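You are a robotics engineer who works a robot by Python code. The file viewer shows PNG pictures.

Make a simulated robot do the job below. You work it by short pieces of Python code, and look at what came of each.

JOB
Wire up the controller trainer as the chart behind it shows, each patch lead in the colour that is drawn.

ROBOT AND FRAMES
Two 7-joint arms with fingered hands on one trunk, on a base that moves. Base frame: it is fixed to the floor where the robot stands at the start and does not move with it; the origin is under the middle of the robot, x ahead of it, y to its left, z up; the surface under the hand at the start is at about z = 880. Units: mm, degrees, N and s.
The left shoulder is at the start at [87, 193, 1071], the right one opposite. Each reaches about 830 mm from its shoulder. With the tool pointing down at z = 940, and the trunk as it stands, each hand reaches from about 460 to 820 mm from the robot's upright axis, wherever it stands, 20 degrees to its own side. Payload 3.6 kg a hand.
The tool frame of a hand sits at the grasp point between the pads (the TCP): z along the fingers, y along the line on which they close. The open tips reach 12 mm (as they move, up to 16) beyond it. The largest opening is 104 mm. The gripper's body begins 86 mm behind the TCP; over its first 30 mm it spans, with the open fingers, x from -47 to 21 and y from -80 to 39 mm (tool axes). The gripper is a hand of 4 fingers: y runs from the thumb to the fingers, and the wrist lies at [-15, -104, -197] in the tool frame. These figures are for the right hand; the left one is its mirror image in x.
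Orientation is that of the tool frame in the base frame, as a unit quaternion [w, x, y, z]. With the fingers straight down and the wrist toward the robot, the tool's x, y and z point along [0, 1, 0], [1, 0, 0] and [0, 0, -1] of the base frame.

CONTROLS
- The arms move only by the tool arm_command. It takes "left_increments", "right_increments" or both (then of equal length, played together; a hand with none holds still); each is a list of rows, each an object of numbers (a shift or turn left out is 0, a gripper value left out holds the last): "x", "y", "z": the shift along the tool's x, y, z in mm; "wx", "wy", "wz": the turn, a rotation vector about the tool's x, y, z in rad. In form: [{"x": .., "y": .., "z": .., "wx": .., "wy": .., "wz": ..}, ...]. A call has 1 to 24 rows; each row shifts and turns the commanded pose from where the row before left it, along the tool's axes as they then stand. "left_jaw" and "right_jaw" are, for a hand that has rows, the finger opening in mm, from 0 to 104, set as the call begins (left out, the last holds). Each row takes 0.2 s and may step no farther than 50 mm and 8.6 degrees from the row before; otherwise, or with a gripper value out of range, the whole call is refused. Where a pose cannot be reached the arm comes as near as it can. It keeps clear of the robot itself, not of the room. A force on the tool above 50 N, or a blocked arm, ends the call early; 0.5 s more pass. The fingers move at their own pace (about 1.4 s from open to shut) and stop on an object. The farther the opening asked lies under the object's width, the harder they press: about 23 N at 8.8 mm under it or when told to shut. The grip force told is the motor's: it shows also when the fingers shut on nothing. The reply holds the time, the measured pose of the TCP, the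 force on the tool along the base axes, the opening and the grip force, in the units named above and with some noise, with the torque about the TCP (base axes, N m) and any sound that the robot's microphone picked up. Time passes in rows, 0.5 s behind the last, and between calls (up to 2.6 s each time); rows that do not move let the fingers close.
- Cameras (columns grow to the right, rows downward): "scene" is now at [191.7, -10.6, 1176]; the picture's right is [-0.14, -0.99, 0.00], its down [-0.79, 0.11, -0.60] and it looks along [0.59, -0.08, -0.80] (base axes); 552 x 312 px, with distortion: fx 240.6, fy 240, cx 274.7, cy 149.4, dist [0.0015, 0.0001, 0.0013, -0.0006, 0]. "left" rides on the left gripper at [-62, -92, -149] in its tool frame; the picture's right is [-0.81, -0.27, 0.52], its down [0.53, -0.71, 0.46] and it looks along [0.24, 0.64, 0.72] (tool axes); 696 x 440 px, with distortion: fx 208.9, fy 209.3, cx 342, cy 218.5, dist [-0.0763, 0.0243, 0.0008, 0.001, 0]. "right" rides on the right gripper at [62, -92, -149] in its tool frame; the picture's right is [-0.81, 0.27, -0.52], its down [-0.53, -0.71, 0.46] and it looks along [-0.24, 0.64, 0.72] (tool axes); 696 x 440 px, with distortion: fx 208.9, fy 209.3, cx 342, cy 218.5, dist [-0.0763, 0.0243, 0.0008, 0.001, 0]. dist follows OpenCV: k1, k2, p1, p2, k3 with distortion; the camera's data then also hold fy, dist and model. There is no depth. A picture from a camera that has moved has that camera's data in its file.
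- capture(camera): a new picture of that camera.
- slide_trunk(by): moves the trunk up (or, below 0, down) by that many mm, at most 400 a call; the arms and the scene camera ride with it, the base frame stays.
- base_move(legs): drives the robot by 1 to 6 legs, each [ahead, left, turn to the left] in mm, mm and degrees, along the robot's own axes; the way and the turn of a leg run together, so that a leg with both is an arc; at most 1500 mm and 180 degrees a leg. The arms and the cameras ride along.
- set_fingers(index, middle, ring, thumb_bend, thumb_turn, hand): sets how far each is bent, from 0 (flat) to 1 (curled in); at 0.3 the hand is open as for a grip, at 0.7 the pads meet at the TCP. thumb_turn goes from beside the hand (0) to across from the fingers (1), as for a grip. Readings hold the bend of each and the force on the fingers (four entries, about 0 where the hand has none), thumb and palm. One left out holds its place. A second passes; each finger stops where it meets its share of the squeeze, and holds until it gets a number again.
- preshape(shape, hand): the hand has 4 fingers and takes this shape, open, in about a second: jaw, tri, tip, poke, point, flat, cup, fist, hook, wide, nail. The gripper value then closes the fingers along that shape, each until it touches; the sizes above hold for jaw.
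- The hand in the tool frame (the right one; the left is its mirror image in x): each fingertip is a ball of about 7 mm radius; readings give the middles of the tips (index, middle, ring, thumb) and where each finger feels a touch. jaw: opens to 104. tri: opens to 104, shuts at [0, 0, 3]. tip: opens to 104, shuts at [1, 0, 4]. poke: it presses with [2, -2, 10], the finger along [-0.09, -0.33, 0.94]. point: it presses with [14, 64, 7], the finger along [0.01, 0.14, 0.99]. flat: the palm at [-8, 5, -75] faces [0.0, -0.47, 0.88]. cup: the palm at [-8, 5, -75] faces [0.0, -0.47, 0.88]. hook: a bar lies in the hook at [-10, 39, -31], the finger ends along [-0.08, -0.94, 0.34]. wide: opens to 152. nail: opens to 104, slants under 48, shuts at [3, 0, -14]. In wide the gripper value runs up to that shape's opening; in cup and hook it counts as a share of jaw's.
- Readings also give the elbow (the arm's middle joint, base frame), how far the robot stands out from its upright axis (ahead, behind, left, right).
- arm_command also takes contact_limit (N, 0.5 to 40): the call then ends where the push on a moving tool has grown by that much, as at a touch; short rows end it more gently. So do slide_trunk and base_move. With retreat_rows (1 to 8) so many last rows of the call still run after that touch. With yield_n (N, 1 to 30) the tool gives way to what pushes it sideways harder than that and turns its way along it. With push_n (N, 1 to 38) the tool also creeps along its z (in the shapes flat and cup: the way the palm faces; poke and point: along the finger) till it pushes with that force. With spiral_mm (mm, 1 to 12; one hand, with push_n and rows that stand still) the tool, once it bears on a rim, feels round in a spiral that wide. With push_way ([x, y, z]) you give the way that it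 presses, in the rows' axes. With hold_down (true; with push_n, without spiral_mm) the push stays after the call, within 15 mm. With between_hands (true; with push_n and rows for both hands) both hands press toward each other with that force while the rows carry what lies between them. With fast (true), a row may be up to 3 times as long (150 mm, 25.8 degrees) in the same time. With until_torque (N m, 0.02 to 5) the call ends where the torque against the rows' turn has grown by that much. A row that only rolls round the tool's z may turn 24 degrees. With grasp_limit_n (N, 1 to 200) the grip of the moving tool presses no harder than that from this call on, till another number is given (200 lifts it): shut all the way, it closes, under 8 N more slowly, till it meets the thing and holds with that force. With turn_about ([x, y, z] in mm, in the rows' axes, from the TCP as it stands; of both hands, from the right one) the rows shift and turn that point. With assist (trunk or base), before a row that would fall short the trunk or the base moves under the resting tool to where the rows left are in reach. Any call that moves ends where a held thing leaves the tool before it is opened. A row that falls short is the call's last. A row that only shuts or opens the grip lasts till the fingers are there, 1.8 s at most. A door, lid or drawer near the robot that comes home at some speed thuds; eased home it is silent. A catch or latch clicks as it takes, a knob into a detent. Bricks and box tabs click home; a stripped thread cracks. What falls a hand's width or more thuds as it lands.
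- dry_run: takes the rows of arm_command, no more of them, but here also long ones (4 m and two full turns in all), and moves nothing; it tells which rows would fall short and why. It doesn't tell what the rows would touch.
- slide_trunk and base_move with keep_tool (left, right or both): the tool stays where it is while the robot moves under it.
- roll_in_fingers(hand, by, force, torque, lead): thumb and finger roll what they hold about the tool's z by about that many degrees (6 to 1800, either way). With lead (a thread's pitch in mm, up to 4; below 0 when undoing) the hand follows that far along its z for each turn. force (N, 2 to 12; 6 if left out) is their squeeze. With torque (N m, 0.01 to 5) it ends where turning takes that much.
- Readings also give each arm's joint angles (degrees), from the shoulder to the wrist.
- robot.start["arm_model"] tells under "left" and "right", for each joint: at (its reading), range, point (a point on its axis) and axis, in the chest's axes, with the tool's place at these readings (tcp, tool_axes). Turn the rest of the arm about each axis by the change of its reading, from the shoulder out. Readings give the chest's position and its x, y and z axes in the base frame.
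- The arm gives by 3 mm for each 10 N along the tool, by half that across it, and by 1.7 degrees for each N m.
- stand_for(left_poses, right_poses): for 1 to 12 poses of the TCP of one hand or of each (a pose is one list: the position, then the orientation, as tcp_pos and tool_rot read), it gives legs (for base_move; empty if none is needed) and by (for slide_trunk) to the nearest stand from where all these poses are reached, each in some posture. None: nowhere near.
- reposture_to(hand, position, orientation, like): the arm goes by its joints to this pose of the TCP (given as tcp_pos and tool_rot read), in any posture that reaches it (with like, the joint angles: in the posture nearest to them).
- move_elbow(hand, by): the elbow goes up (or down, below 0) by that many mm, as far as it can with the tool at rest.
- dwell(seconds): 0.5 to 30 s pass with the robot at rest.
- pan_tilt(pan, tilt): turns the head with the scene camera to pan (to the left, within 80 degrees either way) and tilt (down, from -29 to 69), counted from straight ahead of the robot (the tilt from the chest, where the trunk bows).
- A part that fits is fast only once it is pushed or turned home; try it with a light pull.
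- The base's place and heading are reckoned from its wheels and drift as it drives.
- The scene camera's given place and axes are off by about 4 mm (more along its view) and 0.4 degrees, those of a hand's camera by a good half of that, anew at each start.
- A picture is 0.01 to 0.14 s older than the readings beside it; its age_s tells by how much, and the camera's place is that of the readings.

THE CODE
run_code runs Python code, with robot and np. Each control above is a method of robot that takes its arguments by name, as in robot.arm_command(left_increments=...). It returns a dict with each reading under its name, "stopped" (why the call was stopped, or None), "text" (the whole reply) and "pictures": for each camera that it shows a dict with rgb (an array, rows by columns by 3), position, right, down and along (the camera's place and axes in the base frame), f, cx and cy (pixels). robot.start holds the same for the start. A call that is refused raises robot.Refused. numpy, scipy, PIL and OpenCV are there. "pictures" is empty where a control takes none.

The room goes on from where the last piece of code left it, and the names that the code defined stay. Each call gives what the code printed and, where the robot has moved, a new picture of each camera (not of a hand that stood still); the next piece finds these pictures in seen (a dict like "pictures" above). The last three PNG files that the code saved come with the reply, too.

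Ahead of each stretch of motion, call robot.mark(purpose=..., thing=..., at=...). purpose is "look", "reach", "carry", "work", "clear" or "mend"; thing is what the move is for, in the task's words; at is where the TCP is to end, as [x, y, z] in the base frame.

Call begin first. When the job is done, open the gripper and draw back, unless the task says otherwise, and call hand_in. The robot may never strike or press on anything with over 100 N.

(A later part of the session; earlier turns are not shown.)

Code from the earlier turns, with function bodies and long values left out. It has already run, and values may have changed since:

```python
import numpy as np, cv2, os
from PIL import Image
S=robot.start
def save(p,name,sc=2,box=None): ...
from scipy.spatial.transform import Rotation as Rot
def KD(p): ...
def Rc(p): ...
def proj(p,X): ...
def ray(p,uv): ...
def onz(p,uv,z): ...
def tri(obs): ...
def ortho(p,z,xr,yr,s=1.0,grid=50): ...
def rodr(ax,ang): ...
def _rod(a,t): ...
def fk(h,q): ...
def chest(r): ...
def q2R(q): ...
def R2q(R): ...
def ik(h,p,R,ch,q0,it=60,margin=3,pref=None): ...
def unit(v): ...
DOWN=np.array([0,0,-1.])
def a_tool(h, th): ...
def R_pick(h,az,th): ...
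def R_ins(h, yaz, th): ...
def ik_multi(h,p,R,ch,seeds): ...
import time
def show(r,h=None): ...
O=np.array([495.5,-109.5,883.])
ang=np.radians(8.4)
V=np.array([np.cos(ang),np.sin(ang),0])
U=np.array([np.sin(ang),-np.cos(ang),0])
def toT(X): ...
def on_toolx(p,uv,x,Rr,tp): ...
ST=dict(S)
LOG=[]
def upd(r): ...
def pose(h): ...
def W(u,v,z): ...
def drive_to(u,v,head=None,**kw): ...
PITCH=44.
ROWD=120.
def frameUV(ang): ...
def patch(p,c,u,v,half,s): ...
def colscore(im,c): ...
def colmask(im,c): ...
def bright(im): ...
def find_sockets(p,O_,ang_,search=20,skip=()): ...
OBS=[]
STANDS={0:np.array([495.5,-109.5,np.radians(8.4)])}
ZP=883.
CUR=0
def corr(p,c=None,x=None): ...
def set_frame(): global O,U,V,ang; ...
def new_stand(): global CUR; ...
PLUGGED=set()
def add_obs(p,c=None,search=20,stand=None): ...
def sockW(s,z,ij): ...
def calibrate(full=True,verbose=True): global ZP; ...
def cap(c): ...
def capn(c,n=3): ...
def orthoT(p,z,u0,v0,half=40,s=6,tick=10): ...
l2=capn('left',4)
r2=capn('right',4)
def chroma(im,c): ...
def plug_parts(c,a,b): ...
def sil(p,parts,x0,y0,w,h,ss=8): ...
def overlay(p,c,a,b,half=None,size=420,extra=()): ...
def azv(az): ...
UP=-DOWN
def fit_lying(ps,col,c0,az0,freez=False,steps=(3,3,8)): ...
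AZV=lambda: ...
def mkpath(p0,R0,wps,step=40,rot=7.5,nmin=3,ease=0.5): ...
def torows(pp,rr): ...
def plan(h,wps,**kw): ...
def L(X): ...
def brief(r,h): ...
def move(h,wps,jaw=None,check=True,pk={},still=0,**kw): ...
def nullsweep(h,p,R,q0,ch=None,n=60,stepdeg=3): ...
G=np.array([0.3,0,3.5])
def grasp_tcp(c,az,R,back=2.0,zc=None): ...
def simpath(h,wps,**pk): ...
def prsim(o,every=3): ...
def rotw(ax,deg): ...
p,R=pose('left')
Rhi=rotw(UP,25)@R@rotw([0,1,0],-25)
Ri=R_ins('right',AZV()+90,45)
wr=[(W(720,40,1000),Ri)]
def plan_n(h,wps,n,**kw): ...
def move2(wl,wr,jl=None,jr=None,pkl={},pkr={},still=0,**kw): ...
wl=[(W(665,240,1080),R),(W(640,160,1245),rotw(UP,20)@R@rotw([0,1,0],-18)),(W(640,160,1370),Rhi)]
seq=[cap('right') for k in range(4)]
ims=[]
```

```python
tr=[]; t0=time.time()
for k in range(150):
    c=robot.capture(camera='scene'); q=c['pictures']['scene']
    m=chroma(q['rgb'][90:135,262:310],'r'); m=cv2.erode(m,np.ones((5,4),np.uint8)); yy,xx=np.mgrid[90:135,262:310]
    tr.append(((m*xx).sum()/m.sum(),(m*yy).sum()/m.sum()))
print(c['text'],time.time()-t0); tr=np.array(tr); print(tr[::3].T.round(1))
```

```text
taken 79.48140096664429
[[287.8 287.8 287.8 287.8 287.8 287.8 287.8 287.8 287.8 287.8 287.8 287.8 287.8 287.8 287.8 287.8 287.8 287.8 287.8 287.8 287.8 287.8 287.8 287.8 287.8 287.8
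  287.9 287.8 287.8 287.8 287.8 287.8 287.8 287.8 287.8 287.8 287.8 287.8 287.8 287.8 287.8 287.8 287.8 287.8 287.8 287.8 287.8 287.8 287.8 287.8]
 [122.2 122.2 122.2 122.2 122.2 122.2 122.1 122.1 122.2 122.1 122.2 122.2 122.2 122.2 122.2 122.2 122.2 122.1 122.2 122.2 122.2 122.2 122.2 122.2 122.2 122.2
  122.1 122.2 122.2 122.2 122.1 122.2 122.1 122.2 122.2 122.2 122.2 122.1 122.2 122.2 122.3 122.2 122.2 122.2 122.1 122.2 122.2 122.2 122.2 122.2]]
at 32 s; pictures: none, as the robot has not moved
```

```python
def redpos(q):
    m=chroma(q['rgb'][90:135,255:320],'r'); m=cv2.erode(m,np.ones((5,4),np.uint8)); yy,xx=np.mgrid[90:135,255:320]
    return np.array([(m*xx).sum()/m.sum(),(m*yy).sum()/m.sum()])
robot.mark(purpose="reach", thing="red lead's second plug", at=L(W(600,140,950)))
for k in range(2):
    r=upd(robot.dwell(seconds=0.5)); print(r['time'],[redpos(cap('scene')) for j in range(6)])
ps=capn('scene'); pl=capn('left'); pr=capn('right')
save(ps,'a.png',8,(250,80,330,140)); save(pl,'b.png',4,(150,200,400,440))
```

```text
32.7 [array([287.85, 122.15]), array([287.84, 122.13]), array([287.84, 122.18]), array([287.83, 122.16]), array([287.85, 122.12]), array([287.85, 122.14])]
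33.2 [array([287.83, 122.17]), array([287.84, 122.11]), array([287.85, 122.11]), array([287.84, 122.18]), array([287.84, 122.17]), array([287.84, 122.22])]
at 33 s; pictures: scene, a.png, b.png
```

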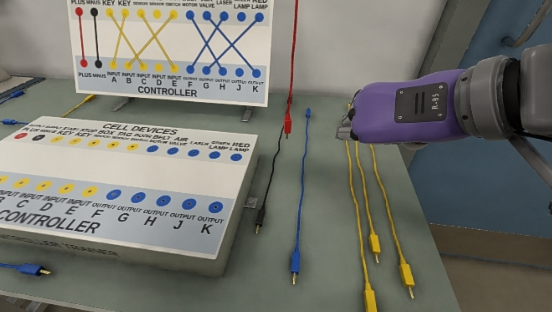

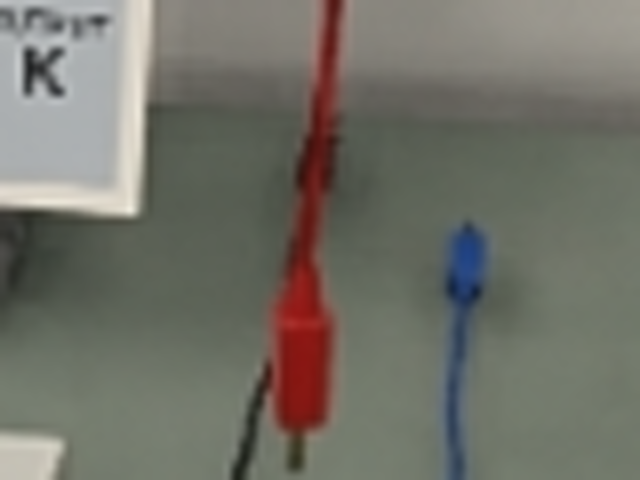

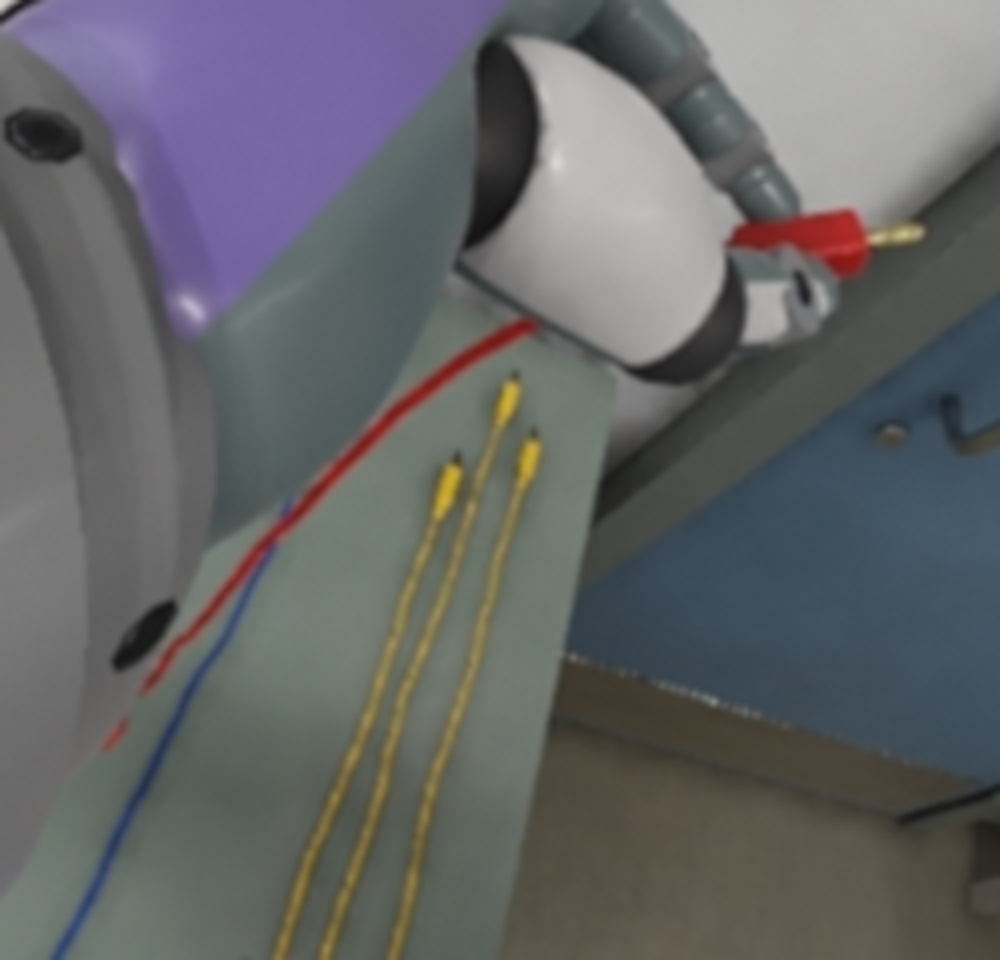

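```python
X,res=tri([(ps,(287.4,126.2)),(pl,(177.5,384.5))]); print(toT(X),res)
print(toT(tri([(ps,(287.7,112.5)),(pl,(186.5,371.5))])[0]))
c2=X.copy()
robot.mark(purpose="reach", thing="red lead's second plug", at=L(c2))
Ri=R_ins('right',AZV()+90,45)
tg=c2+[0,0,2]-Ri@G
r=move('right',[(tg-35*V,Ri)],jaw=34,pk=dict(step=25))
ps=capn('scene'); pl=capn('left'); pr=capn('right')
Image.fromarray(np.hstack([overlay(q,c2,DOWN,U) for q in (ps,pr,pl)])).save('a.png')
```

```text
[582.82 136.66 952.14] [array([ 0.9, -0.1]), array([-1. , -0.1])]
[582.8 151.8 971.4]
t 34.9 stop: None | T [584.77  99.76 957.9 ] F [-0.1, 0.3, 0.0] w 36.1 g 0.1 q [-28.9, 146.8, 67.5, 124.8, 48.2, -38.0, 15.8] elbowT [ 963.12  -81.92 1187.3 ]
EXTRA ["right joints allow a turn about the tool's z of: [40.0, -20.0]", 'stops so far: 1']
   err [ 0.66 -1.86  1.07] deg 0.31
at 35 s; pictures: scene, right, a.png
```

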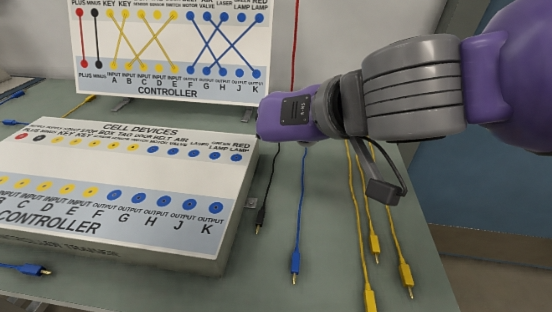

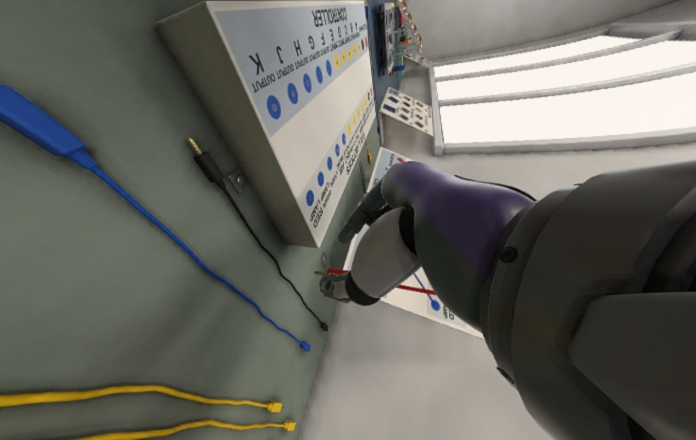

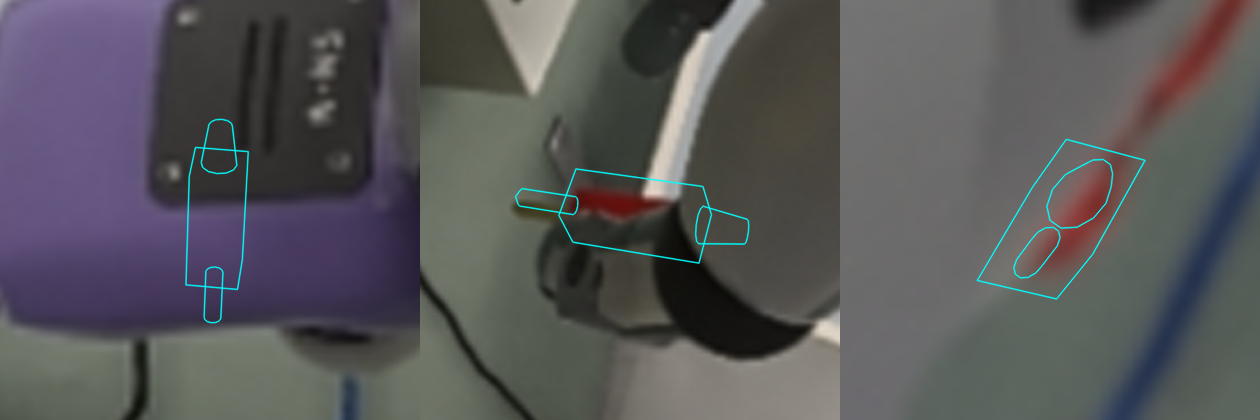

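```python
ZM={}
def zoom(p,X,half=24,sc=10,key=None,marks=()):
    uv=proj(p,X)[0] if len(X)==3 else np.array(X); x0,y0=int(round(uv[0]))-half,int(round(uv[1]))-half; size=2*half*sc
    M=np.array([[sc,0,(-x0+0.5)*sc-0.5],[0,sc,(-y0+0.5)*sc-0.5]]); im=cv2.warpAffine(np.ascontiguousarray(p['rgb']),M,(size,size),flags=cv2.INTER_CUBIC)
    g=np.clip(130/max(np.median(im),30),1,2.2); im=np.clip(255*(im/255.)**(1/g**0.8),0,255).astype(np.uint8)
    for x in range(x0,x0+2*half):
        if x%5==0:
            X_=int((x-x0+0.5)*sc); cv2.line(im,(X_,0),(X_,7),(255,255,255),1)
            if x%10==0: cv2.putText(im,str(x),(X_-12,19),0,0.4,(255,255,255),1)
    for y in range(y0,y0+2*half):
        if y%5==0:
            Y_=int((y-y0+0.5)*sc); cv2.line(im,(0,Y_),(7,Y_),(255,255,255),1)
            if y%10==0: cv2.putText(im,str(y),(9,Y_+4),0,0.4,(255,255,255),1)
    for Xm in marks:
        t=(proj(p,Xm)[0]-[x0,y0]+0.5)*sc-0.5; cv2.drawMarker(im,(int(round(t[0])),int(round(t[1]))),(255,0,255),cv2.MARKER_CROSS,9,1)
    if key is not None: ZM[key]=(p,x0,y0,sc,size)
    return im
def zpt(key,x,y):
    p,x0,y0,sc,size=ZM[key]; x=x%size; y=y%size
    return (p,((x+0.5)/sc-0.5+x0,(y+0.5)/sc-0.5+y0))
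print([l['chest position'] for l in LOG[-4:]])
Image.fromarray(zoom(pr,c2+[0,0,-10],key=0,marks=[c2+[0,0,-30],c2+[0,0,-15]])).save('a.png')
```

```text
[[238.7, -770.2, 1084.7], [238.8, -770.4, 1084.7], [238.8, -770.4, 1084.7], [238.2, -772.3, 1085.0]]
at 35 s; pictures: a.png
```

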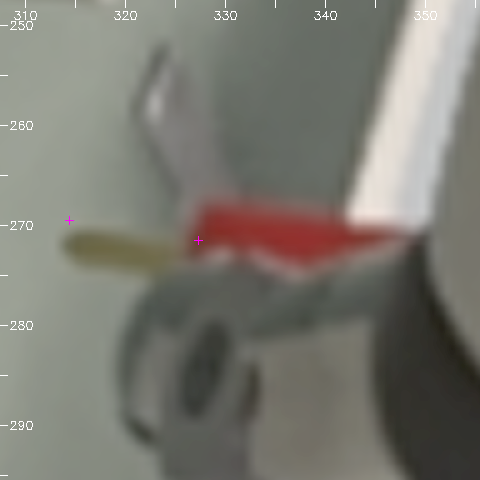

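```python
pso=dict(ps); pso['position']=ps['position']-np.array([-0.6,-1.9,0.3])
tip,res=tri([(pso,(286.4,138.3)),zpt(0,63,243)]); print(toT(tip),res, toT(pose('left')[0]),toT(LOG[-2]['left_tcp_pos']))
c2=tip+[0,0,30]
tg=c2+[0,0,1.5]-Ri@G
r=move('right',[(tg,Ri)],pk=dict(step=15))
ps=capn('scene'); pl=capn('left'); pr=capn('right')
p,R=pose('right'); tips=[p+R@np.array(t) for t in ST['right_fingertips']]; print([toT(t) for t in tips])
Image.fromarray(np.hstack([overlay(q,c2,DOWN,U,extra=[tips[0],tips[3]]) for q in (pr,pl)])).save('a.png')
```

```text
[576.97 153.57 913.39] [array([ 0. , -0.1]), array([-0.1, -0.1])] [ 638.91  158.71 1367.7 ] [ 638.8   158.62 1367.8 ]
t 36.4 stop: None | T [577.73 152.34 947.8 ] F [0.8, 0.0, -0.2] w 36.1 g 0.0 q [-52.3, 146.7, 90.1, 112.5, 55.8, -46.8, -11.1] elbowT [ 961.34  -55.81 1093.5 ]
EXTRA ["right joints allow a turn about the tool's z of: [30.0, 0.0]", 'stops so far: 1']
   err [ 1.14 -0.58  0.23] deg 0.52
[array([553.22, 154.11, 944.49]), array([582.36, 125.74, 986.66]), array([ 585.37,  130.9 , 1005.13]), array([602.41, 154.89, 945.67])]
at 38 s; pictures: scene, right, a.png
```

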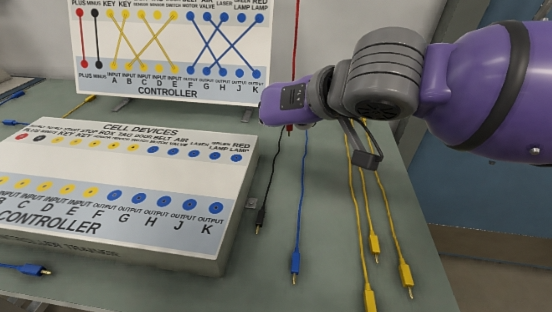

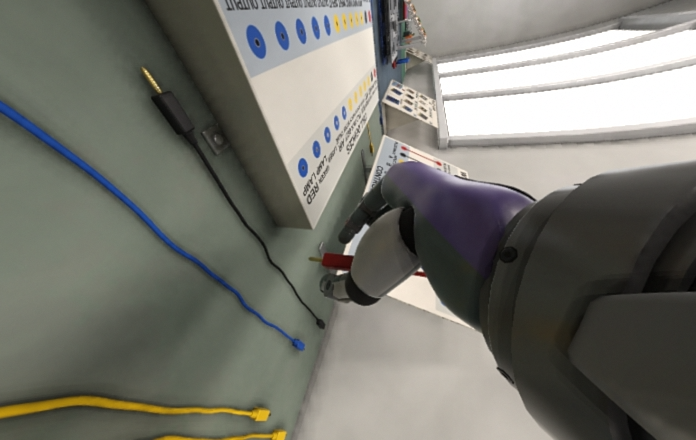

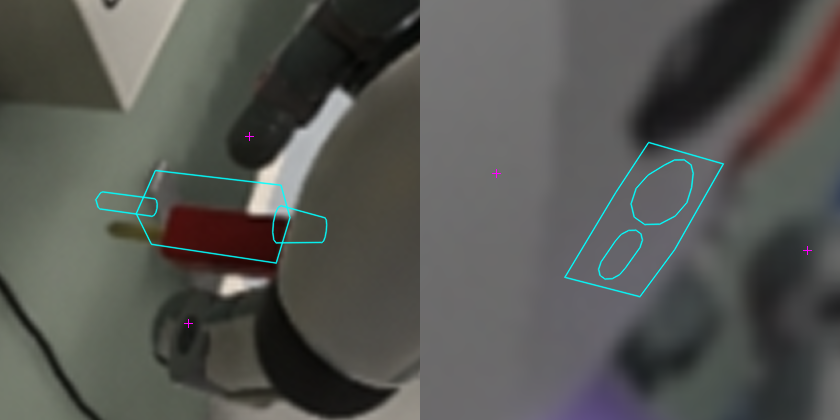

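```python
ps=capn('scene'); pr=capn('right')
Image.fromarray(np.hstack([zoom(pr,c2+[0,0,-10],key=0),zoom(ps,(290,128),half=12,sc=20,key=1)])).save('a.png')
print(toT(ST['left_tcp_pos']),ST['chest position'],ST['right_finger forces'])
```

```text
[ 638.77  158.43 1367.8 ] [237.5, -771.6, 1087.1] [0.0, 0.0, 0.1, 0.0, 0.0, 0.1]
at 41 s; pictures: a.png
```

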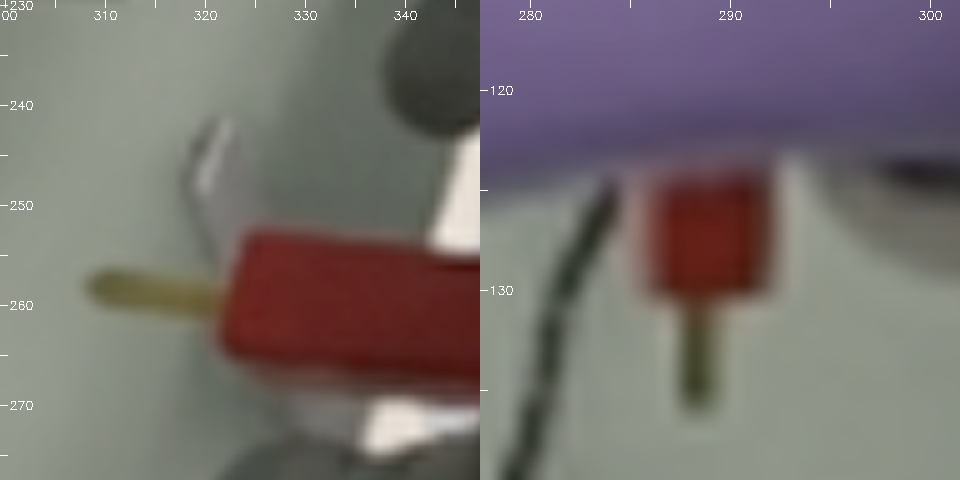

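```python
tip,res=tri([zpt(0,87,287),zpt(1,697,412)]); print(toT(tip),res)
base,res=tri([zpt(0,240,300),zpt(1,704,280)]); print(toT(base),res)
p,R=pose('right'); print('in tool',R.T@(tip-p),R.T@(base-p), 'grip centre T',toT(p+R@G))
```

```text
[582.24 156.65 917.39] [array([-0.4, -0.3]), array([ 0.1, -0.2])]
[582.44 154.86 934.  ] [array([-0.2, -0.1]), array([ 0. , -0.1])]
in tool [18.53 -4.47 24.5 ] [ 8.04 -4.7  11.5 ] grip centre T [577.71 154.61 945.12]
at 41 s; pictures: none, as the robot has not moved
```

```python
p,R=pose('right')
robot.mark(purpose="work", thing="red lead's second plug: pinch", at=L(p+4.5*U+[0,0,3.5]))
r=move('right',[(p+4.5*U-0.5*V+[0,0,3.5],R)],jaw=0,pk=dict(nmin=1),still=5)
show(r,'right')
ps=capn('scene'); pr=capn('right'); pl=capn('left'); p,R=pose('right')
Image.fromarray(np.hstack([zoom(pr,p+R@G+[0,0,-12],key=0),zoom(ps,p+R@G+[0,0,-22],half=12,sc=20,key=1)])).save('a.png')
```

```text
t 42.9 stop: None | T [580.36 151.72 950.8 ] F [0.3, 0.2, 0.1] w 7.7 g 23.7 q [-51.7, 146.2, 90.1, 113.1, 56.3, -46.8, -11.2] elbowT [ 966.6   -55.84 1095.1 ]
EXTRA ["right joints allow a turn about the tool's z of: [30.0, 0.0]", 'stops so far: 1']
   err [-0.42  1.82 -0.5 ] deg 0.20
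t 42.9 stopped: None
right {'tcp_pos': [728.1, -648.1, 950.8], 'tool_rot': [0.383, -0.077, 0.92, 0.03], 'ft_force': [0.3, 0.2, 0.1], 'wrist_torque': [-0.04, 0.0, 0.03], 'gripper_width': 7.7, 'grasp_force': 23.7, 'bend': [0.68, 0.94, 0.96, 0.66, 1.0], 'finger forces': [12.5, 0.0, 0.0, 0.0, 12.5, 0.0], 'fingertips': [[0.9, 8.0, 3.6], [-8.6, -4.3, -49.1], [-25.0, -7.3, -56.5], [0.1, -13.0, 3.5]], 'joint angles': [-51.7, 146.2, 90.1, 113.1, 56.3, -46.8, -11.2], 'elbow': [584.5, -1062.4, 1095.1]}
EXTRA ["right joints allow a turn about the tool's z of: [30.0, 0.0]", 'stops so far: 1']
at 44 s; pictures: scene, right, a.png
```

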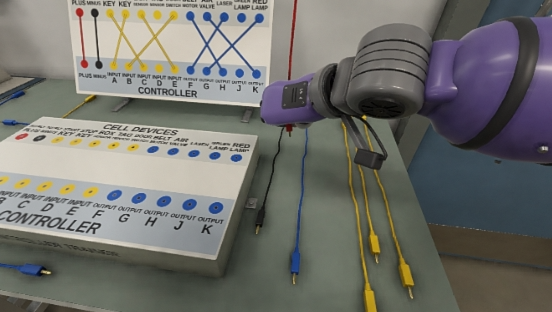

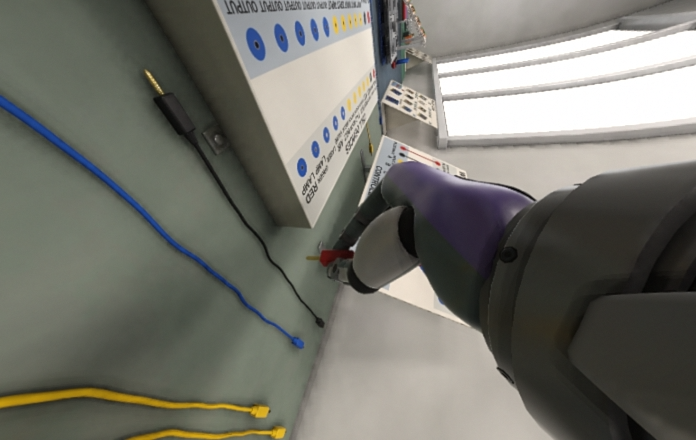

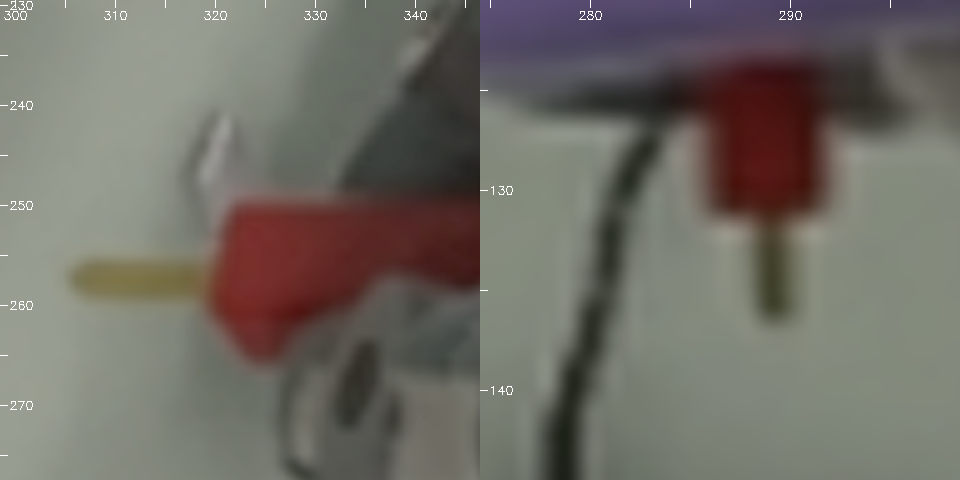

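```python
TC={}
for h in ('left','right'):
    q=S['pictures'][h]; p=np.array(S[h+'_tcp_pos']); R=q2R(S[h+'_tool_rot'])
    TC[h]=(R.T@(q['position']-p), R.T@Rc(q).T); print(TC[h][0],'\n',TC[h][1].T)
def cam2tool(pic):
    h=pic['cam']; raw=pic['raw']; u_,_,vt=np.linalg.svd(Rc(raw).T@TC[h][1].T); R=u_@vt
    return raw['position']-R@TC[h][0],R
def refresh(h,pic=None):
    pic=pic or cap(h); p,R=cam2tool(pic); ST[h+'_tcp_pos']=list(p); ST[h+'_tool_rot']=R2q(R); return p,R
print(pose('right')[0],cam2tool(pr)[0],pose('left')[0],cam2tool(pl)[0])
tip,res=tri([zpt(0,68,278),zpt(1,773,324)]); print(toT(tip),res)
base,res=tri([zpt(0,232,280),zpt(1,768,203)]); print(toT(base),res)
p,R=cam2tool(pr); PIN={}
PIN['right']=(R.T@(tip-p),unit(R.T@(tip-base))); print(PIN['right'], 'nominal',a_tool('right',45), unit(R.T@(tip-p)-[0.5,-2.5,3.5]))
def chest_at(u,v,dhead=0):
    cp,cR=chest(ST); x,y,hd=ST['robot x, y, heading']; Rz=rotw(UP,AZV()+dhead-hd); b=W(u,v,0)
    return b+Rz@(cp-[x,y,0]),Rz@cR
ch=chest_at(-80,-430)
for h,pt,yaz in [('right',W(0,120,900),90),('left',W(0,0,900),-90),('left',W(-200,100,1000),-90)]:
    print(h,toT(pt))
    for q,pts in nullsweep(h,pt,R_ins(h,AZV()+yaz,45),ST[h+'_joint angles'],ch)[::4]:
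        print(np.round(q),'elbow',toT(pts[3]).round(),'wrist',toT(pts[5]).round())
```

```text
[ -58.8  -93.8 -149. ] 
 [[-0.81 -0.28  0.52]
 [ 0.53 -0.71  0.46]
 [ 0.24  0.64  0.73]]
[  61.55  -91.71 -149.82] 
 [[-0.81  0.27 -0.52]
 [-0.53 -0.72  0.46]
 [-0.24  0.64  0.73]]
[ 728.1 -648.1  950.8] [ 728.13 -649.79  952.45] [ 744.2 -704.7 1367.8] [ 745.01 -703.26 1372.22]
[583.97 156.86 916.84] [array([-1. , -0.7]), array([ 0.2, -0.6])]
[583.56 152.98 934.6 ] [array([-1.5, -1.3]), array([ 0.3, -0.9])]
(array([21.54, -1.82, 28.88]), array([ 0.54, -0.02,  0.84])) nominal [0.71 0.   0.71] [0.64 0.02 0.77]
right [ -0. 120. 900.]
[-12. 145.  28. 124. -16. -15.  75.] elbow [ 280. -136. 1242.] wrist [ 105.   -9. 1050.]
[-14. 142.  32. 124.  -1. -14.  57.] elbow [ 295. -136. 1227.] wrist [ 105.   -9. 1050.]
[-17. 138.  36. 124.  14. -15.  40.] elbow [ 308. -137. 1211.] wrist [ 105.   -9. 1050.]
[-21. 135.  42. 124.  29. -16.  22.] elbow [ 321. -139. 1192.] wrist [ 105.   -9. 1050.]
[-27. 131.  50. 124.  42. -20.   6.] elbow [ 335. -140. 1165.] wrist [ 105.   -9. 1050.]
[-37. 127.  62. 124.  51. -26.  -8.] elbow [ 348. -143. 1130.] wrist [ 105.   -9. 1050.]
[-50. 124.  77. 124.  56. -32. -18.] elbow [ 356. -145. 1091.] wrist [ 105.   -9. 1050.]
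[-64. 123.  94. 124.  58. -39. -26.] elbow [ 358. -148. 1052.] wrist [ 105.   -9. 1050.]
left [  0.   0. 900.]
[  46.  -19.  -34.  137.    3. -103.  -71.] elbow [-154. -261.  797.] wrist [-105. -129. 1050.]
[  55.   -7.  -39.  137.   11. -102.  -55.] elbow [-214. -214.  796.] wrist [-105. -129. 1050.]
[ 64.   4. -46. 137.  18. -98. -40.] elbow [-271. -167.  816.] wrist [-105. -129. 1050.]
[ 76.  13. -55. 137.  24. -92. -25.] elbow [-319. -124.  856.] wrist [-105. -129. 1050.]
[ 89.  20. -65. 137.  28. -85. -12.] elbow [-355.  -90.  911.] wrist [-105. -129. 1050.]
[102.  25. -77. 137.  31. -78.   1.] elbow [-376.  -66.  973.] wrist [-105. -129. 1050.]
[117.  26. -90. 137.  32. -71.  13.] elbow [-383.  -52. 1039.] wrist [-105. -129. 1050.]
[ 131.   25. -102.  137.   31.  -64.   26.] elbow [-377.  -49. 1106.] wrist [-105. -129. 1050.]
[ 144.   21. -114.  137.   28.  -57.   40.] elbow [-358.  -56. 1170.] wrist [-105. -129. 1050.]
[ 156.   15. -124.  137.   23.  -51.   55.] elbow [-327.  -73. 1227.] wrist [-105. -129. 1050.]
[ 166.    7. -132.  137.   16.  -46.   72.] elbow [-288.  -99. 1272.] wrist [-105. -129. 1050.]
left [-200.  100. 1000.]
[ 168.   60. -126.  126.   89.  -28.  -35.] elbow [-532. -205. 1184.] wrist [-305.  -29. 1150.]
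[ 153.   64. -109.  126.   86.  -36.  -36.] elbow [-540. -197. 1147.] wrist [-305.  -29. 1150.]
[139.  65. -91. 126.  84. -43. -37.] elbow [-543. -190. 1115.] wrist [-305.  -29. 1150.]
[124.  64. -74. 126.  82. -49. -38.] elbow [-541. -182. 1083.] wrist [-305.  -29. 1150.]
[109.  61. -57. 126.  79. -57. -40.] elbow [-534. -173. 1048.] wrist [-305.  -29. 1150.]
[ 96.  55. -41. 126.  76. -66. -42.] elbow [-518. -161. 1006.] wrist [-305.  -29. 1150.]
[ 86.  46. -26. 126.  72. -78. -45.] elbow [-486. -147.  958.] wrist [-305.  -29. 1150.]
[ 80.  33. -14. 126.  66. -92. -51.] elbow [-436. -131.  913.] wrist [-305.  -29. 1150.]
[  78.   19.   -5.  126.   59. -105.  -58.] elbow [-372. -117.  883.] wrist [-305.  -29. 1150.]
at 44 s; pictures: none, as the robot has not moved
```

```python
def sockres(p,search=8):
    d=find_sockets(p,O,ang,search=search,skip=PLUGGED)
    if not d: return None
    ij=np.array(list(d.keys())); uv=np.array([x[0] for x in d.values()]); e=proj(p,sockW(STANDS[CUR],ZP,ij))-uv
    return ij,e
ps=capn('scene'); pr=capn('right'); pl=capn('left')
for p in (ps,pr,pl):
    o=sockres(p); print(p['cam'],None if o is None else np.c_[o[0],o[1]].T)
for h,pic in (('left',pl),('right',pr)):
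    p,R=pose(h); raw=pic['raw']; print(h,R.T@(raw['position']-p),Rot.from_matrix(cam2tool(pic)[1].T@R).as_rotvec(degrees=True))
    P,RR,pts,axs=fk(h,ST[h+'_joint angles']); cp,cR=chest(ST); print(' fk',cR@P+cp,'read',p,'cam',cam2tool(pic)[0])
for h,pic in (('left',l2),('right',r2)):
    l=LOG[1]; p=np.array(l[h+'_tcp_pos']); R=q2R(l[h+'_tool_rot']); print(h,R.T@(pic['raw']['position']-p))
print([cap('right')['raw']['position'] for k in range(3)])
Image.fromarray(orthoT(pr,ZP,400,60,half=140,s=3,tick=20)).save('a.png')
```

```text
scene [[ 0.    0.    0.    0.    0.    0.    0.    0.    0.    1.    1.    1.    1.    1.    1.    1.    1.    1.    1.    1.    1.  ]
 [ 3.    4.    5.    6.    7.    8.    9.   10.   11.    0.    1.    2.    3.    4.    5.    6.    7.    8.    9.   10.   11.  ]
 [-0.11 -0.05 -0.06 -0.04  0.02  0.04 -0.01  0.14  0.07 -0.16 -0.12 -0.17 -0.   -0.09 -0.04  0.01 -0.02  0.05 -0.02  0.11  0.13]
 [ 0.03 -0.01 -0.   -0.04 -0.15 -0.1  -0.13 -0.18 -0.2   0.02 -0.01  0.03 -0.05  0.02  0.02 -0.   -0.05 -0.08 -0.03 -0.13 -0.13]]
right [[ 0.    0.    0.    0.    0.    0.    0.    0.    0.    1.    1.    1.    1.    1.    1.  ]
 [ 3.    4.    5.    6.    7.    8.    9.   10.   11.    4.    5.    6.    9.   10.   11.  ]
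 [ 0.33  0.33  0.28  0.31  0.29  0.23  0.27  0.24  0.48  0.27  0.17  0.32  0.11 -0.01  0.04]
 [-0.41 -0.31 -0.4  -0.35 -0.18 -0.3  -0.33 -0.33 -0.4  -0.05 -0.46 -0.52 -0.63 -0.71 -1.01]]
left None
left [ -62.47  -92.52 -151.24] [ 0.05  0.08 -0.02]
 fk [ 743.63 -704.63 1369.77] read [ 744.2 -704.7 1367.8] cam [ 745.01 -703.26 1372.22]
right [  60.47  -93.87 -150.89] [0.1  0.09 0.19]
 fk [ 726.66 -647.99  953.23] read [ 728.1 -648.1  950.8] cam [ 728.13 -649.79  952.45]
left [ -59.91  -91.44 -148.2 ]
right [  61.98  -91.23 -148.84]
[array([ 595.9, -765.1, 1014.6]), array([ 595.9, -765.1, 1014.6]), array([ 595.9, -765.1, 1014.6])]
at 44 s; pictures: a.png
```

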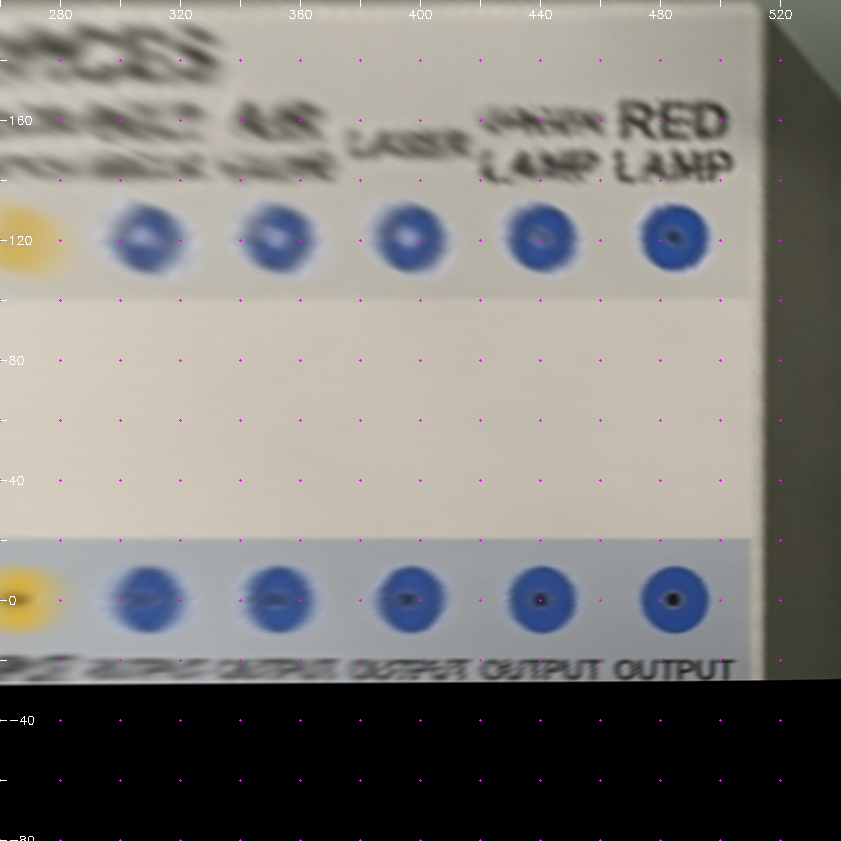

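```python
TC['left']=(np.array([-62,-92,-149.]),TC['left'][1]); TC['right']=(np.array([62,-92,-149.]),TC['right'][1])
add_obs(ps,search=8); add_obs(pr,search=8); calibrate()
def zp(key,x,y):
    p,uv=zpt(key,x,y); return corr(p),uv
tip,res=tri([zp(0,68,278),zp(1,773,324)]); print(toT(tip),res)
base,res=tri([zp(0,232,280),zp(1,768,203)]); print(toT(base),res)
p,R=cam2tool(pr); PIN['right']=(R.T@(tip-p),unit(R.T@(tip-base))); print(PIN)
_upd=upd
def upd(r):
    _upd(r)
    for h in ('left','right'):
        if h in r.get('pictures',{}): refresh(h,corr(r['pictures'][h],h))
    return r
refresh('left'); refresh('right')
wl=[(W(560,130,1220),R_ins('left',AZV()-60,45)@rotw([0,1,0],-35)),(W(450,100,1060),R_ins('left',AZV()-90,45))]
wr=[(W(700,120,1000),Ri)]
prsim(simpath('left',wl)); prsim(simpath('right',wr))
print(robot.dry_run(left_increments=plan('left',wl))['text'])
```

```text
stand 1 [487.3  -99.54 881.77] 9.065497848915827
{'scene': array([ 1.14,  0.11,  2.88,  0.02, -0.1 , -0.18]), 'left': array([ 1.92, -1.76,  0.03, -0.05,  0.01,  0.18]), 'right': array([ 0.73,  1.59,  0.08,  0.11, -0.07,  0.11])}
  scene 0 24 mean [0.01 0.05] rms 0.11
  right 0 18 mean [0.02 0.02] rms 0.08
  left 0 12 mean [ 0.02 -0.03] rms 0.08
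  scene 0 24 mean [-0.06  0.  ] rms 0.06
  scene 1 17 mean [ 0.03 -0.02] rms 0.06
  left 1 11 mean [-0.    0.04] rms 0.09
  scene 1 21 mean [ 0.01 -0.03] rms 0.07
  right 1 15 mean [-0.   -0.02] rms 0.13
[583.95 155.33 918.33] [array([-0.8, -0.6]), array([ 0.1, -0.5])]
[583.5  151.64 935.87] [array([-1.2, -1.1]), array([ 0.3, -0.8])]
{'right': (array([21.76, -2.79, 27.8 ]), array([ 0.55, -0.02,  0.83]))}
[154.  28. -63.  84.  75. -68. 109.] e 0.0 0.0 elbow [ 303.  -97. 1230.] wrist [ 497.   -8. 1425.]
[154.  27. -62.  74.  87. -70.  76.] e 0.0 0.0 elbow [ 312.  -94. 1232.] wrist [ 476.   19. 1443.]
[154.  24. -60.  66.  95. -76.  47.] e 0.0 0.0 elbow [ 325.  -90. 1234.] wrist [ 463.   42. 1451.]
[153.  22. -60.  62.  98. -84.  22.] e 0.0 0.0 elbow [ 333.  -86. 1234.] wrist [ 462.   58. 1450.]
[152.  23. -62.  63.  99. -90.   3.] e 0.0 0.0 elbow [ 332.  -83. 1228.] wrist [ 469.   64. 1436.]
[148.  28. -63.  76.  98. -92. -12.] e 0.0 0.0 elbow [ 305.  -83. 1206.] wrist [ 472.   51. 1402.]
[135.  47. -59. 104.  95. -79. -26.] e 0.0 0.0 elbow [ 217. -118. 1134.] wrist [ 413.    4. 1308.]
[118.  67. -55. 121.  96. -61. -50.] e 0.0 0.0 elbow [ 151. -198. 1077.] wrist [ 345.  -29. 1210.]
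[-56. 142.  97. 116.  58. -51. -17.] e 0.3 0.0 elbow [ 981.  -67. 1077.] wrist [ 706.   17. 1111.]
[-52. 124. 101. 124.  75. -49. -29.] e 0.0 0.0 elbow [1059. -136. 1095.] wrist [ 805.   -9. 1150.]
every row is in reach
left fingertips at the last pose, as now bent (base frame): [[660.0, -539.0, 1058.0], [622.0, -533.0, 1108.0], [628.0, -530.0, 1124.0], [656.0, -517.0, 1058.0]]
at 44 s; pictures: scene
```

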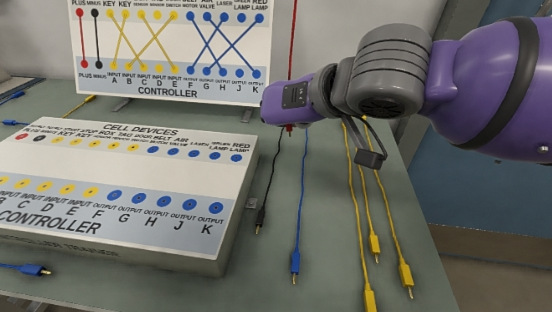

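```python
robot.mark(purpose="carry", thing="red patch lead", at=L(W(0,120,930)))
RiL=R_ins('left',AZV()-90,45)
wl=[(W(480,110,1030),RiL)]
r=move2(wl,[(W(713,120,990),Ri)])
if r and not r['stopped']:
    r=drive_to(-80,-425); new_stand()
    r=upd(robot.pan_tilt(pan=-3,tilt=42))
    ps=capn('scene'); pr=capn('right'); pl=capn('left')
    print([add_obs(p) for p in (ps,pr,pl)]); calibrate(full=False)
    refresh('left',pl); refresh('right',pr); print(toT(pose('left')[0]),toT(pose('right')[0]))
```

```text
t 48.5 stop: None | T [ 479.75  109.17 1030.1 ] F [-0.3, 0.0, -0.1] w 9.8 g 10.5 q [121.5, 64.6, -65.5, 122.4, 89.2, -54.9, -44.7] elbowT [ 163.17 -181.07 1077.2 ]
EXTRA ["left joints allow a turn about the tool's z of: [180.0, -70.0]", "right joints allow a turn about the tool's z of: [110.0, -80.0]", 'stops so far: 1']
   err [-0.86  0.11  0.1 ]
t 48.5 stop: None | T [713.03 120.36 985.3 ] F [0.1, -0.2, 0.6] w 5.1 g 23.0 q [-40.6, 120.6, 84.7, 125.0, 75.8, -40.8, -27.9] elbowT [1069.14 -154.69 1123.4 ]
EXTRA ["left joints allow a turn about the tool's z of: [180.0, -70.0]", "right joints allow a turn about the tool's z of: [110.0, -80.0]", 'stops so far: 1']
   err [ 0.36  0.03 -4.7 ]
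leg [  6.1 704.5   0. ] stopped None now [ -69.25 -417.91] 9.2 t 55.1
[21, 6, 13]
stand 2 [ 487.34 -106.72  881.77] 9.411106983823595
  scene 2 21 mean [ 0.2  -0.01] rms 0.17
  right 2 6 mean [-0.07 -0.39] rms 0.35
  left 2 13 mean [-0.67  0.61] rms 0.67
[-217.72  114.38 1031.54] [ 15.47 121.93 987.09]
at 56 s; pictures: scene, right, left
```

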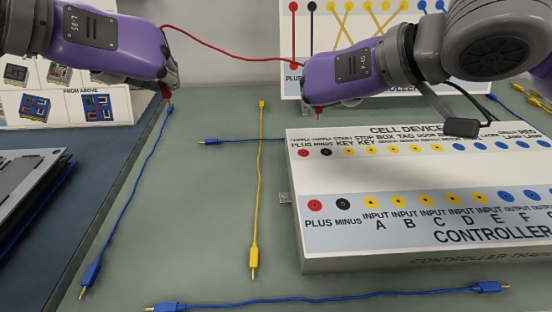

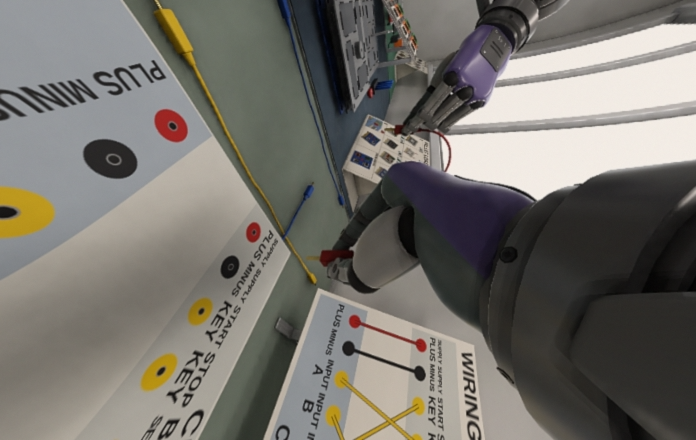

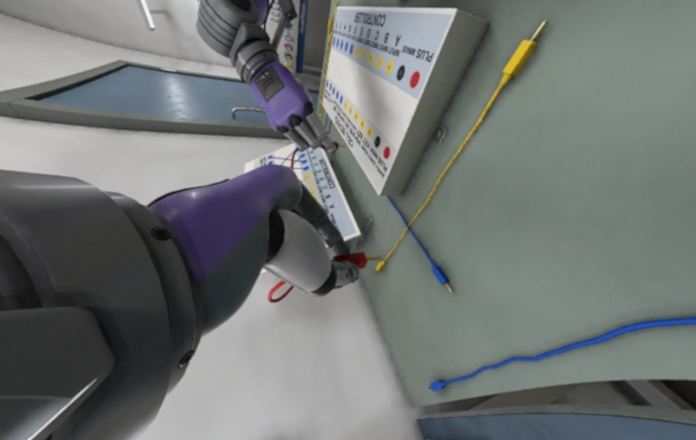

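```python
def look(n=3):
    global ps,pr,pl
    ps=capn('scene',n); pr=capn('right',n); pl=capn('left',n); refresh('left',pl); refresh('right',pr)
def recorr():
    global ps,pr,pl
    ps,pr,pl=corr(ps),corr(pr),corr(pl)
def relocate(full=True,search=20):
    OBS[:]=[o for o in OBS if o['stand']!=CUR]
    print([add_obs(p,search=search) for p in (ps,pr,pl)]); calibrate(full=full); recorr()
look(); relocate()
PIN['left']=(G*[-1,1,1]+32*a_tool('left',45),a_tool('left',45))
def pinW(h): p,R=pose(h); return p+R@PIN[h][0],R@PIN[h][1]
def pinviews(h,half=(20,10,10),name='a.png',save_=True):
    t,a=pinW(h); own,oth=(pr,pl) if h=='right' else (pl,pr)
    im=np.hstack([zoom(q,t-8*a,half=hf,sc=400//(2*hf),key=k,marks=[t,t-15*a]) for k,(q,hf) in enumerate(zip((own,ps,oth),half))])
    if save_: Image.fromarray(im).save(name)
    return im
im1=pinviews('right',save_=False); ZR=dict(ZM); im2=pinviews('left',save_=False); ZL=dict(ZM)
Image.fromarray(np.vstack([im1,im2])).save('a.png')
```

```text
[21, 6, 13]
stand 2 [ 487.53 -106.6   880.88] 9.562947082139946
{'scene': array([ 1.16,  0.31,  3.36,  0.06, -0.04, -0.1 ]), 'left': array([ 1.47, -1.8 ,  1.27,  0.08, -0.04,  0.23]), 'right': array([-0.01,  1.11,  0.51,  0.09, -0.11,  0.19])}
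  scene 0 24 mean [-0.16  0.02] rms 0.12
  scene 1 17 mean [ 0.03 -0.01] rms 0.05
  left 1 11 mean [-0.01  0.03] rms 0.09
  scene 1 21 mean [ 0.02 -0.03] rms 0.05
  right 1 15 mean [ 0.02 -0.05] rms 0.15
  scene 2 21 mean [ 0.06 -0.01] rms 0.09
  right 2 6 mean [ 0.01 -0.03] rms 0.08
  left 2 13 mean [-0.01  0.04] rms 0.10
at 56 s; pictures: a.png
```

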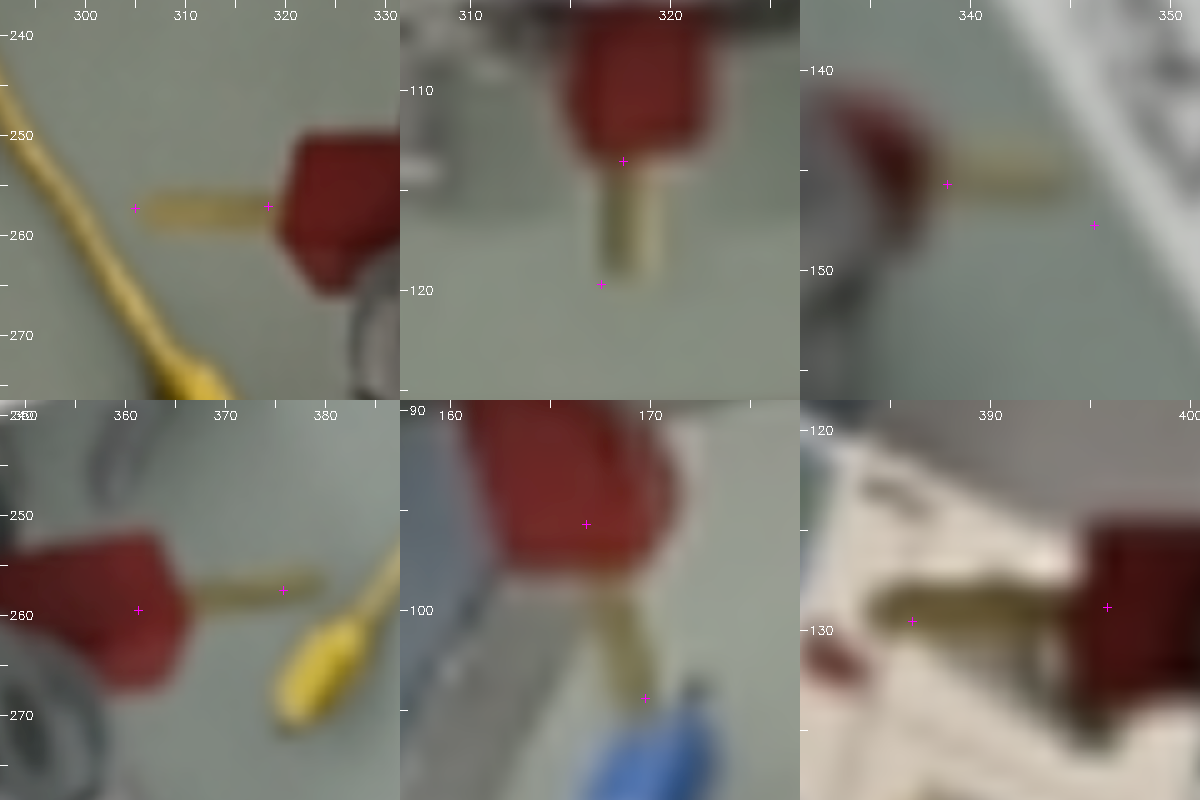

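```python
def setpin(h,tips,axs,Z=None):
    Z=Z or ZM
    def z_(k,x,y):
        p,x0,y0,sc,size=Z[k]; return corr(p),((x%size+0.5)/sc-0.5+x0,(y%size+0.5)/sc-0.5+y0)
    T=[z_(k,*t) for k,t in enumerate(tips) if t is not None]; tip,res=tri(T)
    N=[]
    for k,(t,b) in enumerate(zip(tips,axs)):
        if t is None or b is None: continue
        p,u1=z_(k,*t); _,u2=z_(k,*b); d=ray(p,[u1,u2]); N.append(np.cross(d[0],d[1])*100)
    p,R=cam2tool(Z[0][0]); a0=R@PIN[h][1]
    M=np.vstack(N+[0.25*(np.eye(3)-np.outer(a0,a0))]); a=np.linalg.svd(M)[2][-1]; a*=np.sign(a@a0)
    PIN[h]=(R.T@(tip-p),R.T@a)
    print(h,'tip T',toT(tip),res,'axis uv',np.degrees([a@U,a@V]).round(1),'plane res',[round(float(np.degrees(unit(n)@a)),1) for n in N],'tool',PIN[h],'dir from grip',unit(PIN[h][0]-GRIP(h)))
def GRIP(h):
    t=np.array(ST[h+'_fingertips']); return (t[0]+t[3])/2
setpin('right',[(138,214),(628,282),(1078,178)],[(285,211),(630,165),(935,175)],ZR)
setpin('left',[(325,580),(645,715),(868,611)],[(190,598),(607,580),(1062,606)],ZL)
def R_up(h,Rn):
    a=Rn@PIN[h][1]; ax=np.cross(a,DOWN); s=np.linalg.norm(ax)
    return Rn if s<1e-6 else rodr(ax,np.arcsin(s))@Rn
def SOCK(row,i): return W(PITCH*i,ROWD*row,ZP)
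def hover_pose(h,row,i,yaz,hgt):
    R=R_up(h,R_ins(h,AZV()+yaz,45)); return SOCK(row,i)+[0,0,hgt]-R@PIN[h][0],R
```

```text
right tip T [ 20.6  122.85 954.11] [array([-0.2, -0.4]), array([0.2, 0.1]), array([-0.2,  0.2])] axis uv [8.2 1.7] plane res [-0.2, 1.8, -0.7] tool (array([22.42, -4.7 , 24.21]), array([ 0.68, -0.14,  0.72])) dir from grip [ 0.72 -0.12  0.69]
left tip T [-217.56  116.1   993.91] [array([-1. ,  0.5]), array([0.2, 1. ]), array([0.3, 0.1])] axis uv [-1.3 -2.5] plane res [-0.0, 0.4, -0.1] tool (array([-25.54,  -0.37,  27.68]), array([-0.73, -0.02,  0.68])) dir from grip [-0.71  0.01  0.71]
at 56 s; pictures: none, as the robot has not moved
```

```python
hp,hR=hover_pose('right',1,0,90,5)
robot.mark(purpose="carry", thing="red plug to SUPPLY PLUS", at=L(hp))
r=move('right',[(hp+[0,0,20],hR),(hp,hR)],pk=dict(step=22))
show(r,'right')
```

```text
t 57.4 stop: None | T [  2.06 120.6  917.  ] F [-0.2, 0.0, -1.1] w 5.0 g 23.1 q [-50.1, 119.4, 79.1, 124.9, 62.9, -26.1, -20.4] elbowT [ 371.11 -157.98 1087.5 ]
EXTRA ["right joints allow a turn about the tool's z of: [120.0, -100.0]", 'stops so far: 1']
   err [ 1.12 -1.84 -2.21] deg 0.26
t 57.4 stopped: None
right {'tcp_pos': [606.8, -88.6, 917.0], 'tool_rot': [0.359, -0.048, 0.927, 0.096], 'ft_force': [-0.2, 0.0, -1.1], 'wrist_torque': [0.01, -0.02, -0.03], 'gripper_width': 5.0, 'grasp_force': 23.1, 'bend': [0.68, 1.0, 1.0, 0.66, 1.0], 'finger forces': [22.0, 0.0, 0.0, 0.0, 22.0, 0.0], 'fingertips': [[1.3, 9.0, 3.7], [-9.3, -2.3, -57.6], [-24.8, -5.1, -64.9], [-1.3, -11.0, 1.5]], 'joint angles': [-50.1, 119.4, 79.1, 124.9, 62.9, -26.1, -20.4], 'elbow': [393.4, -498.8, 1087.5]}
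EXTRA ["right joints allow a turn about the tool's z of: [120.0, -100.0]", 'stops so far: 1']
at 58 s; pictures: scene, right
```

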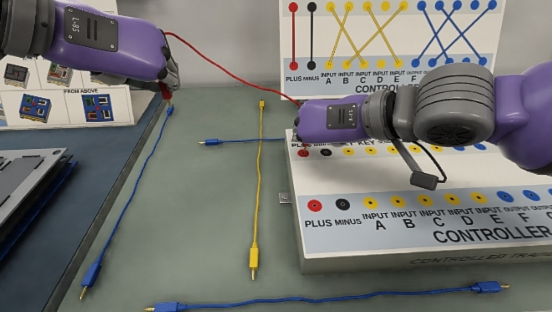

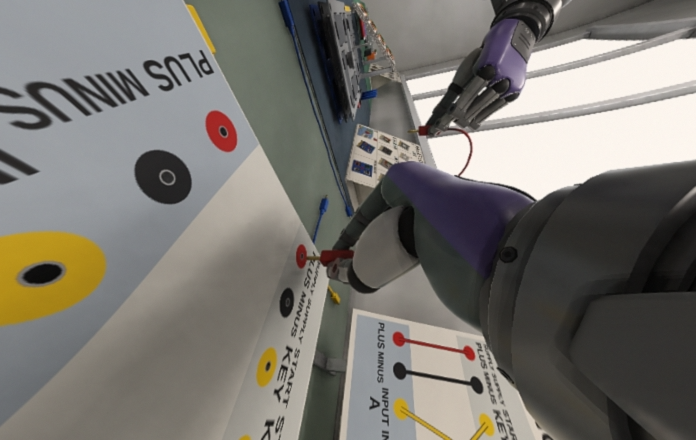

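```python
look()
def hoverviews(h,row,i,half=(20,10,10)):
    t,a=pinW(h); own,oth=(pr,pl) if h=='right' else (pl,pr); s=SOCK(row,i)
    print('pin tip T',toT(t),'axis',np.degrees([a@U,a@V]).round(1))
    for q in (own,ps,oth):
        o=sockres(q,5); print(q['cam'],None if o is None else (len(o[1]),o[1].mean(0),o[1].std(0)))
    Image.fromarray(np.hstack([zoom(q,t,half=hf,sc=400//(2*hf),key=k,marks=[t,t-15*a,s]) for k,(q,hf) in enumerate(zip((own,ps,oth),half))])).save('a.png')
hoverviews('right',1,0)
```

```text
pin tip T [  2.12 119.24 885.69] axis [-0.  -0.2]
right (6, array([1.19, 0.14]), array([1.16, 0.34]))
scene (17, array([ 0.13, -0.02]), array([0.08, 0.06]))
left (9, array([-0.01,  0.04]), array([0.07, 0.09]))
at 59 s; pictures: a.png
```

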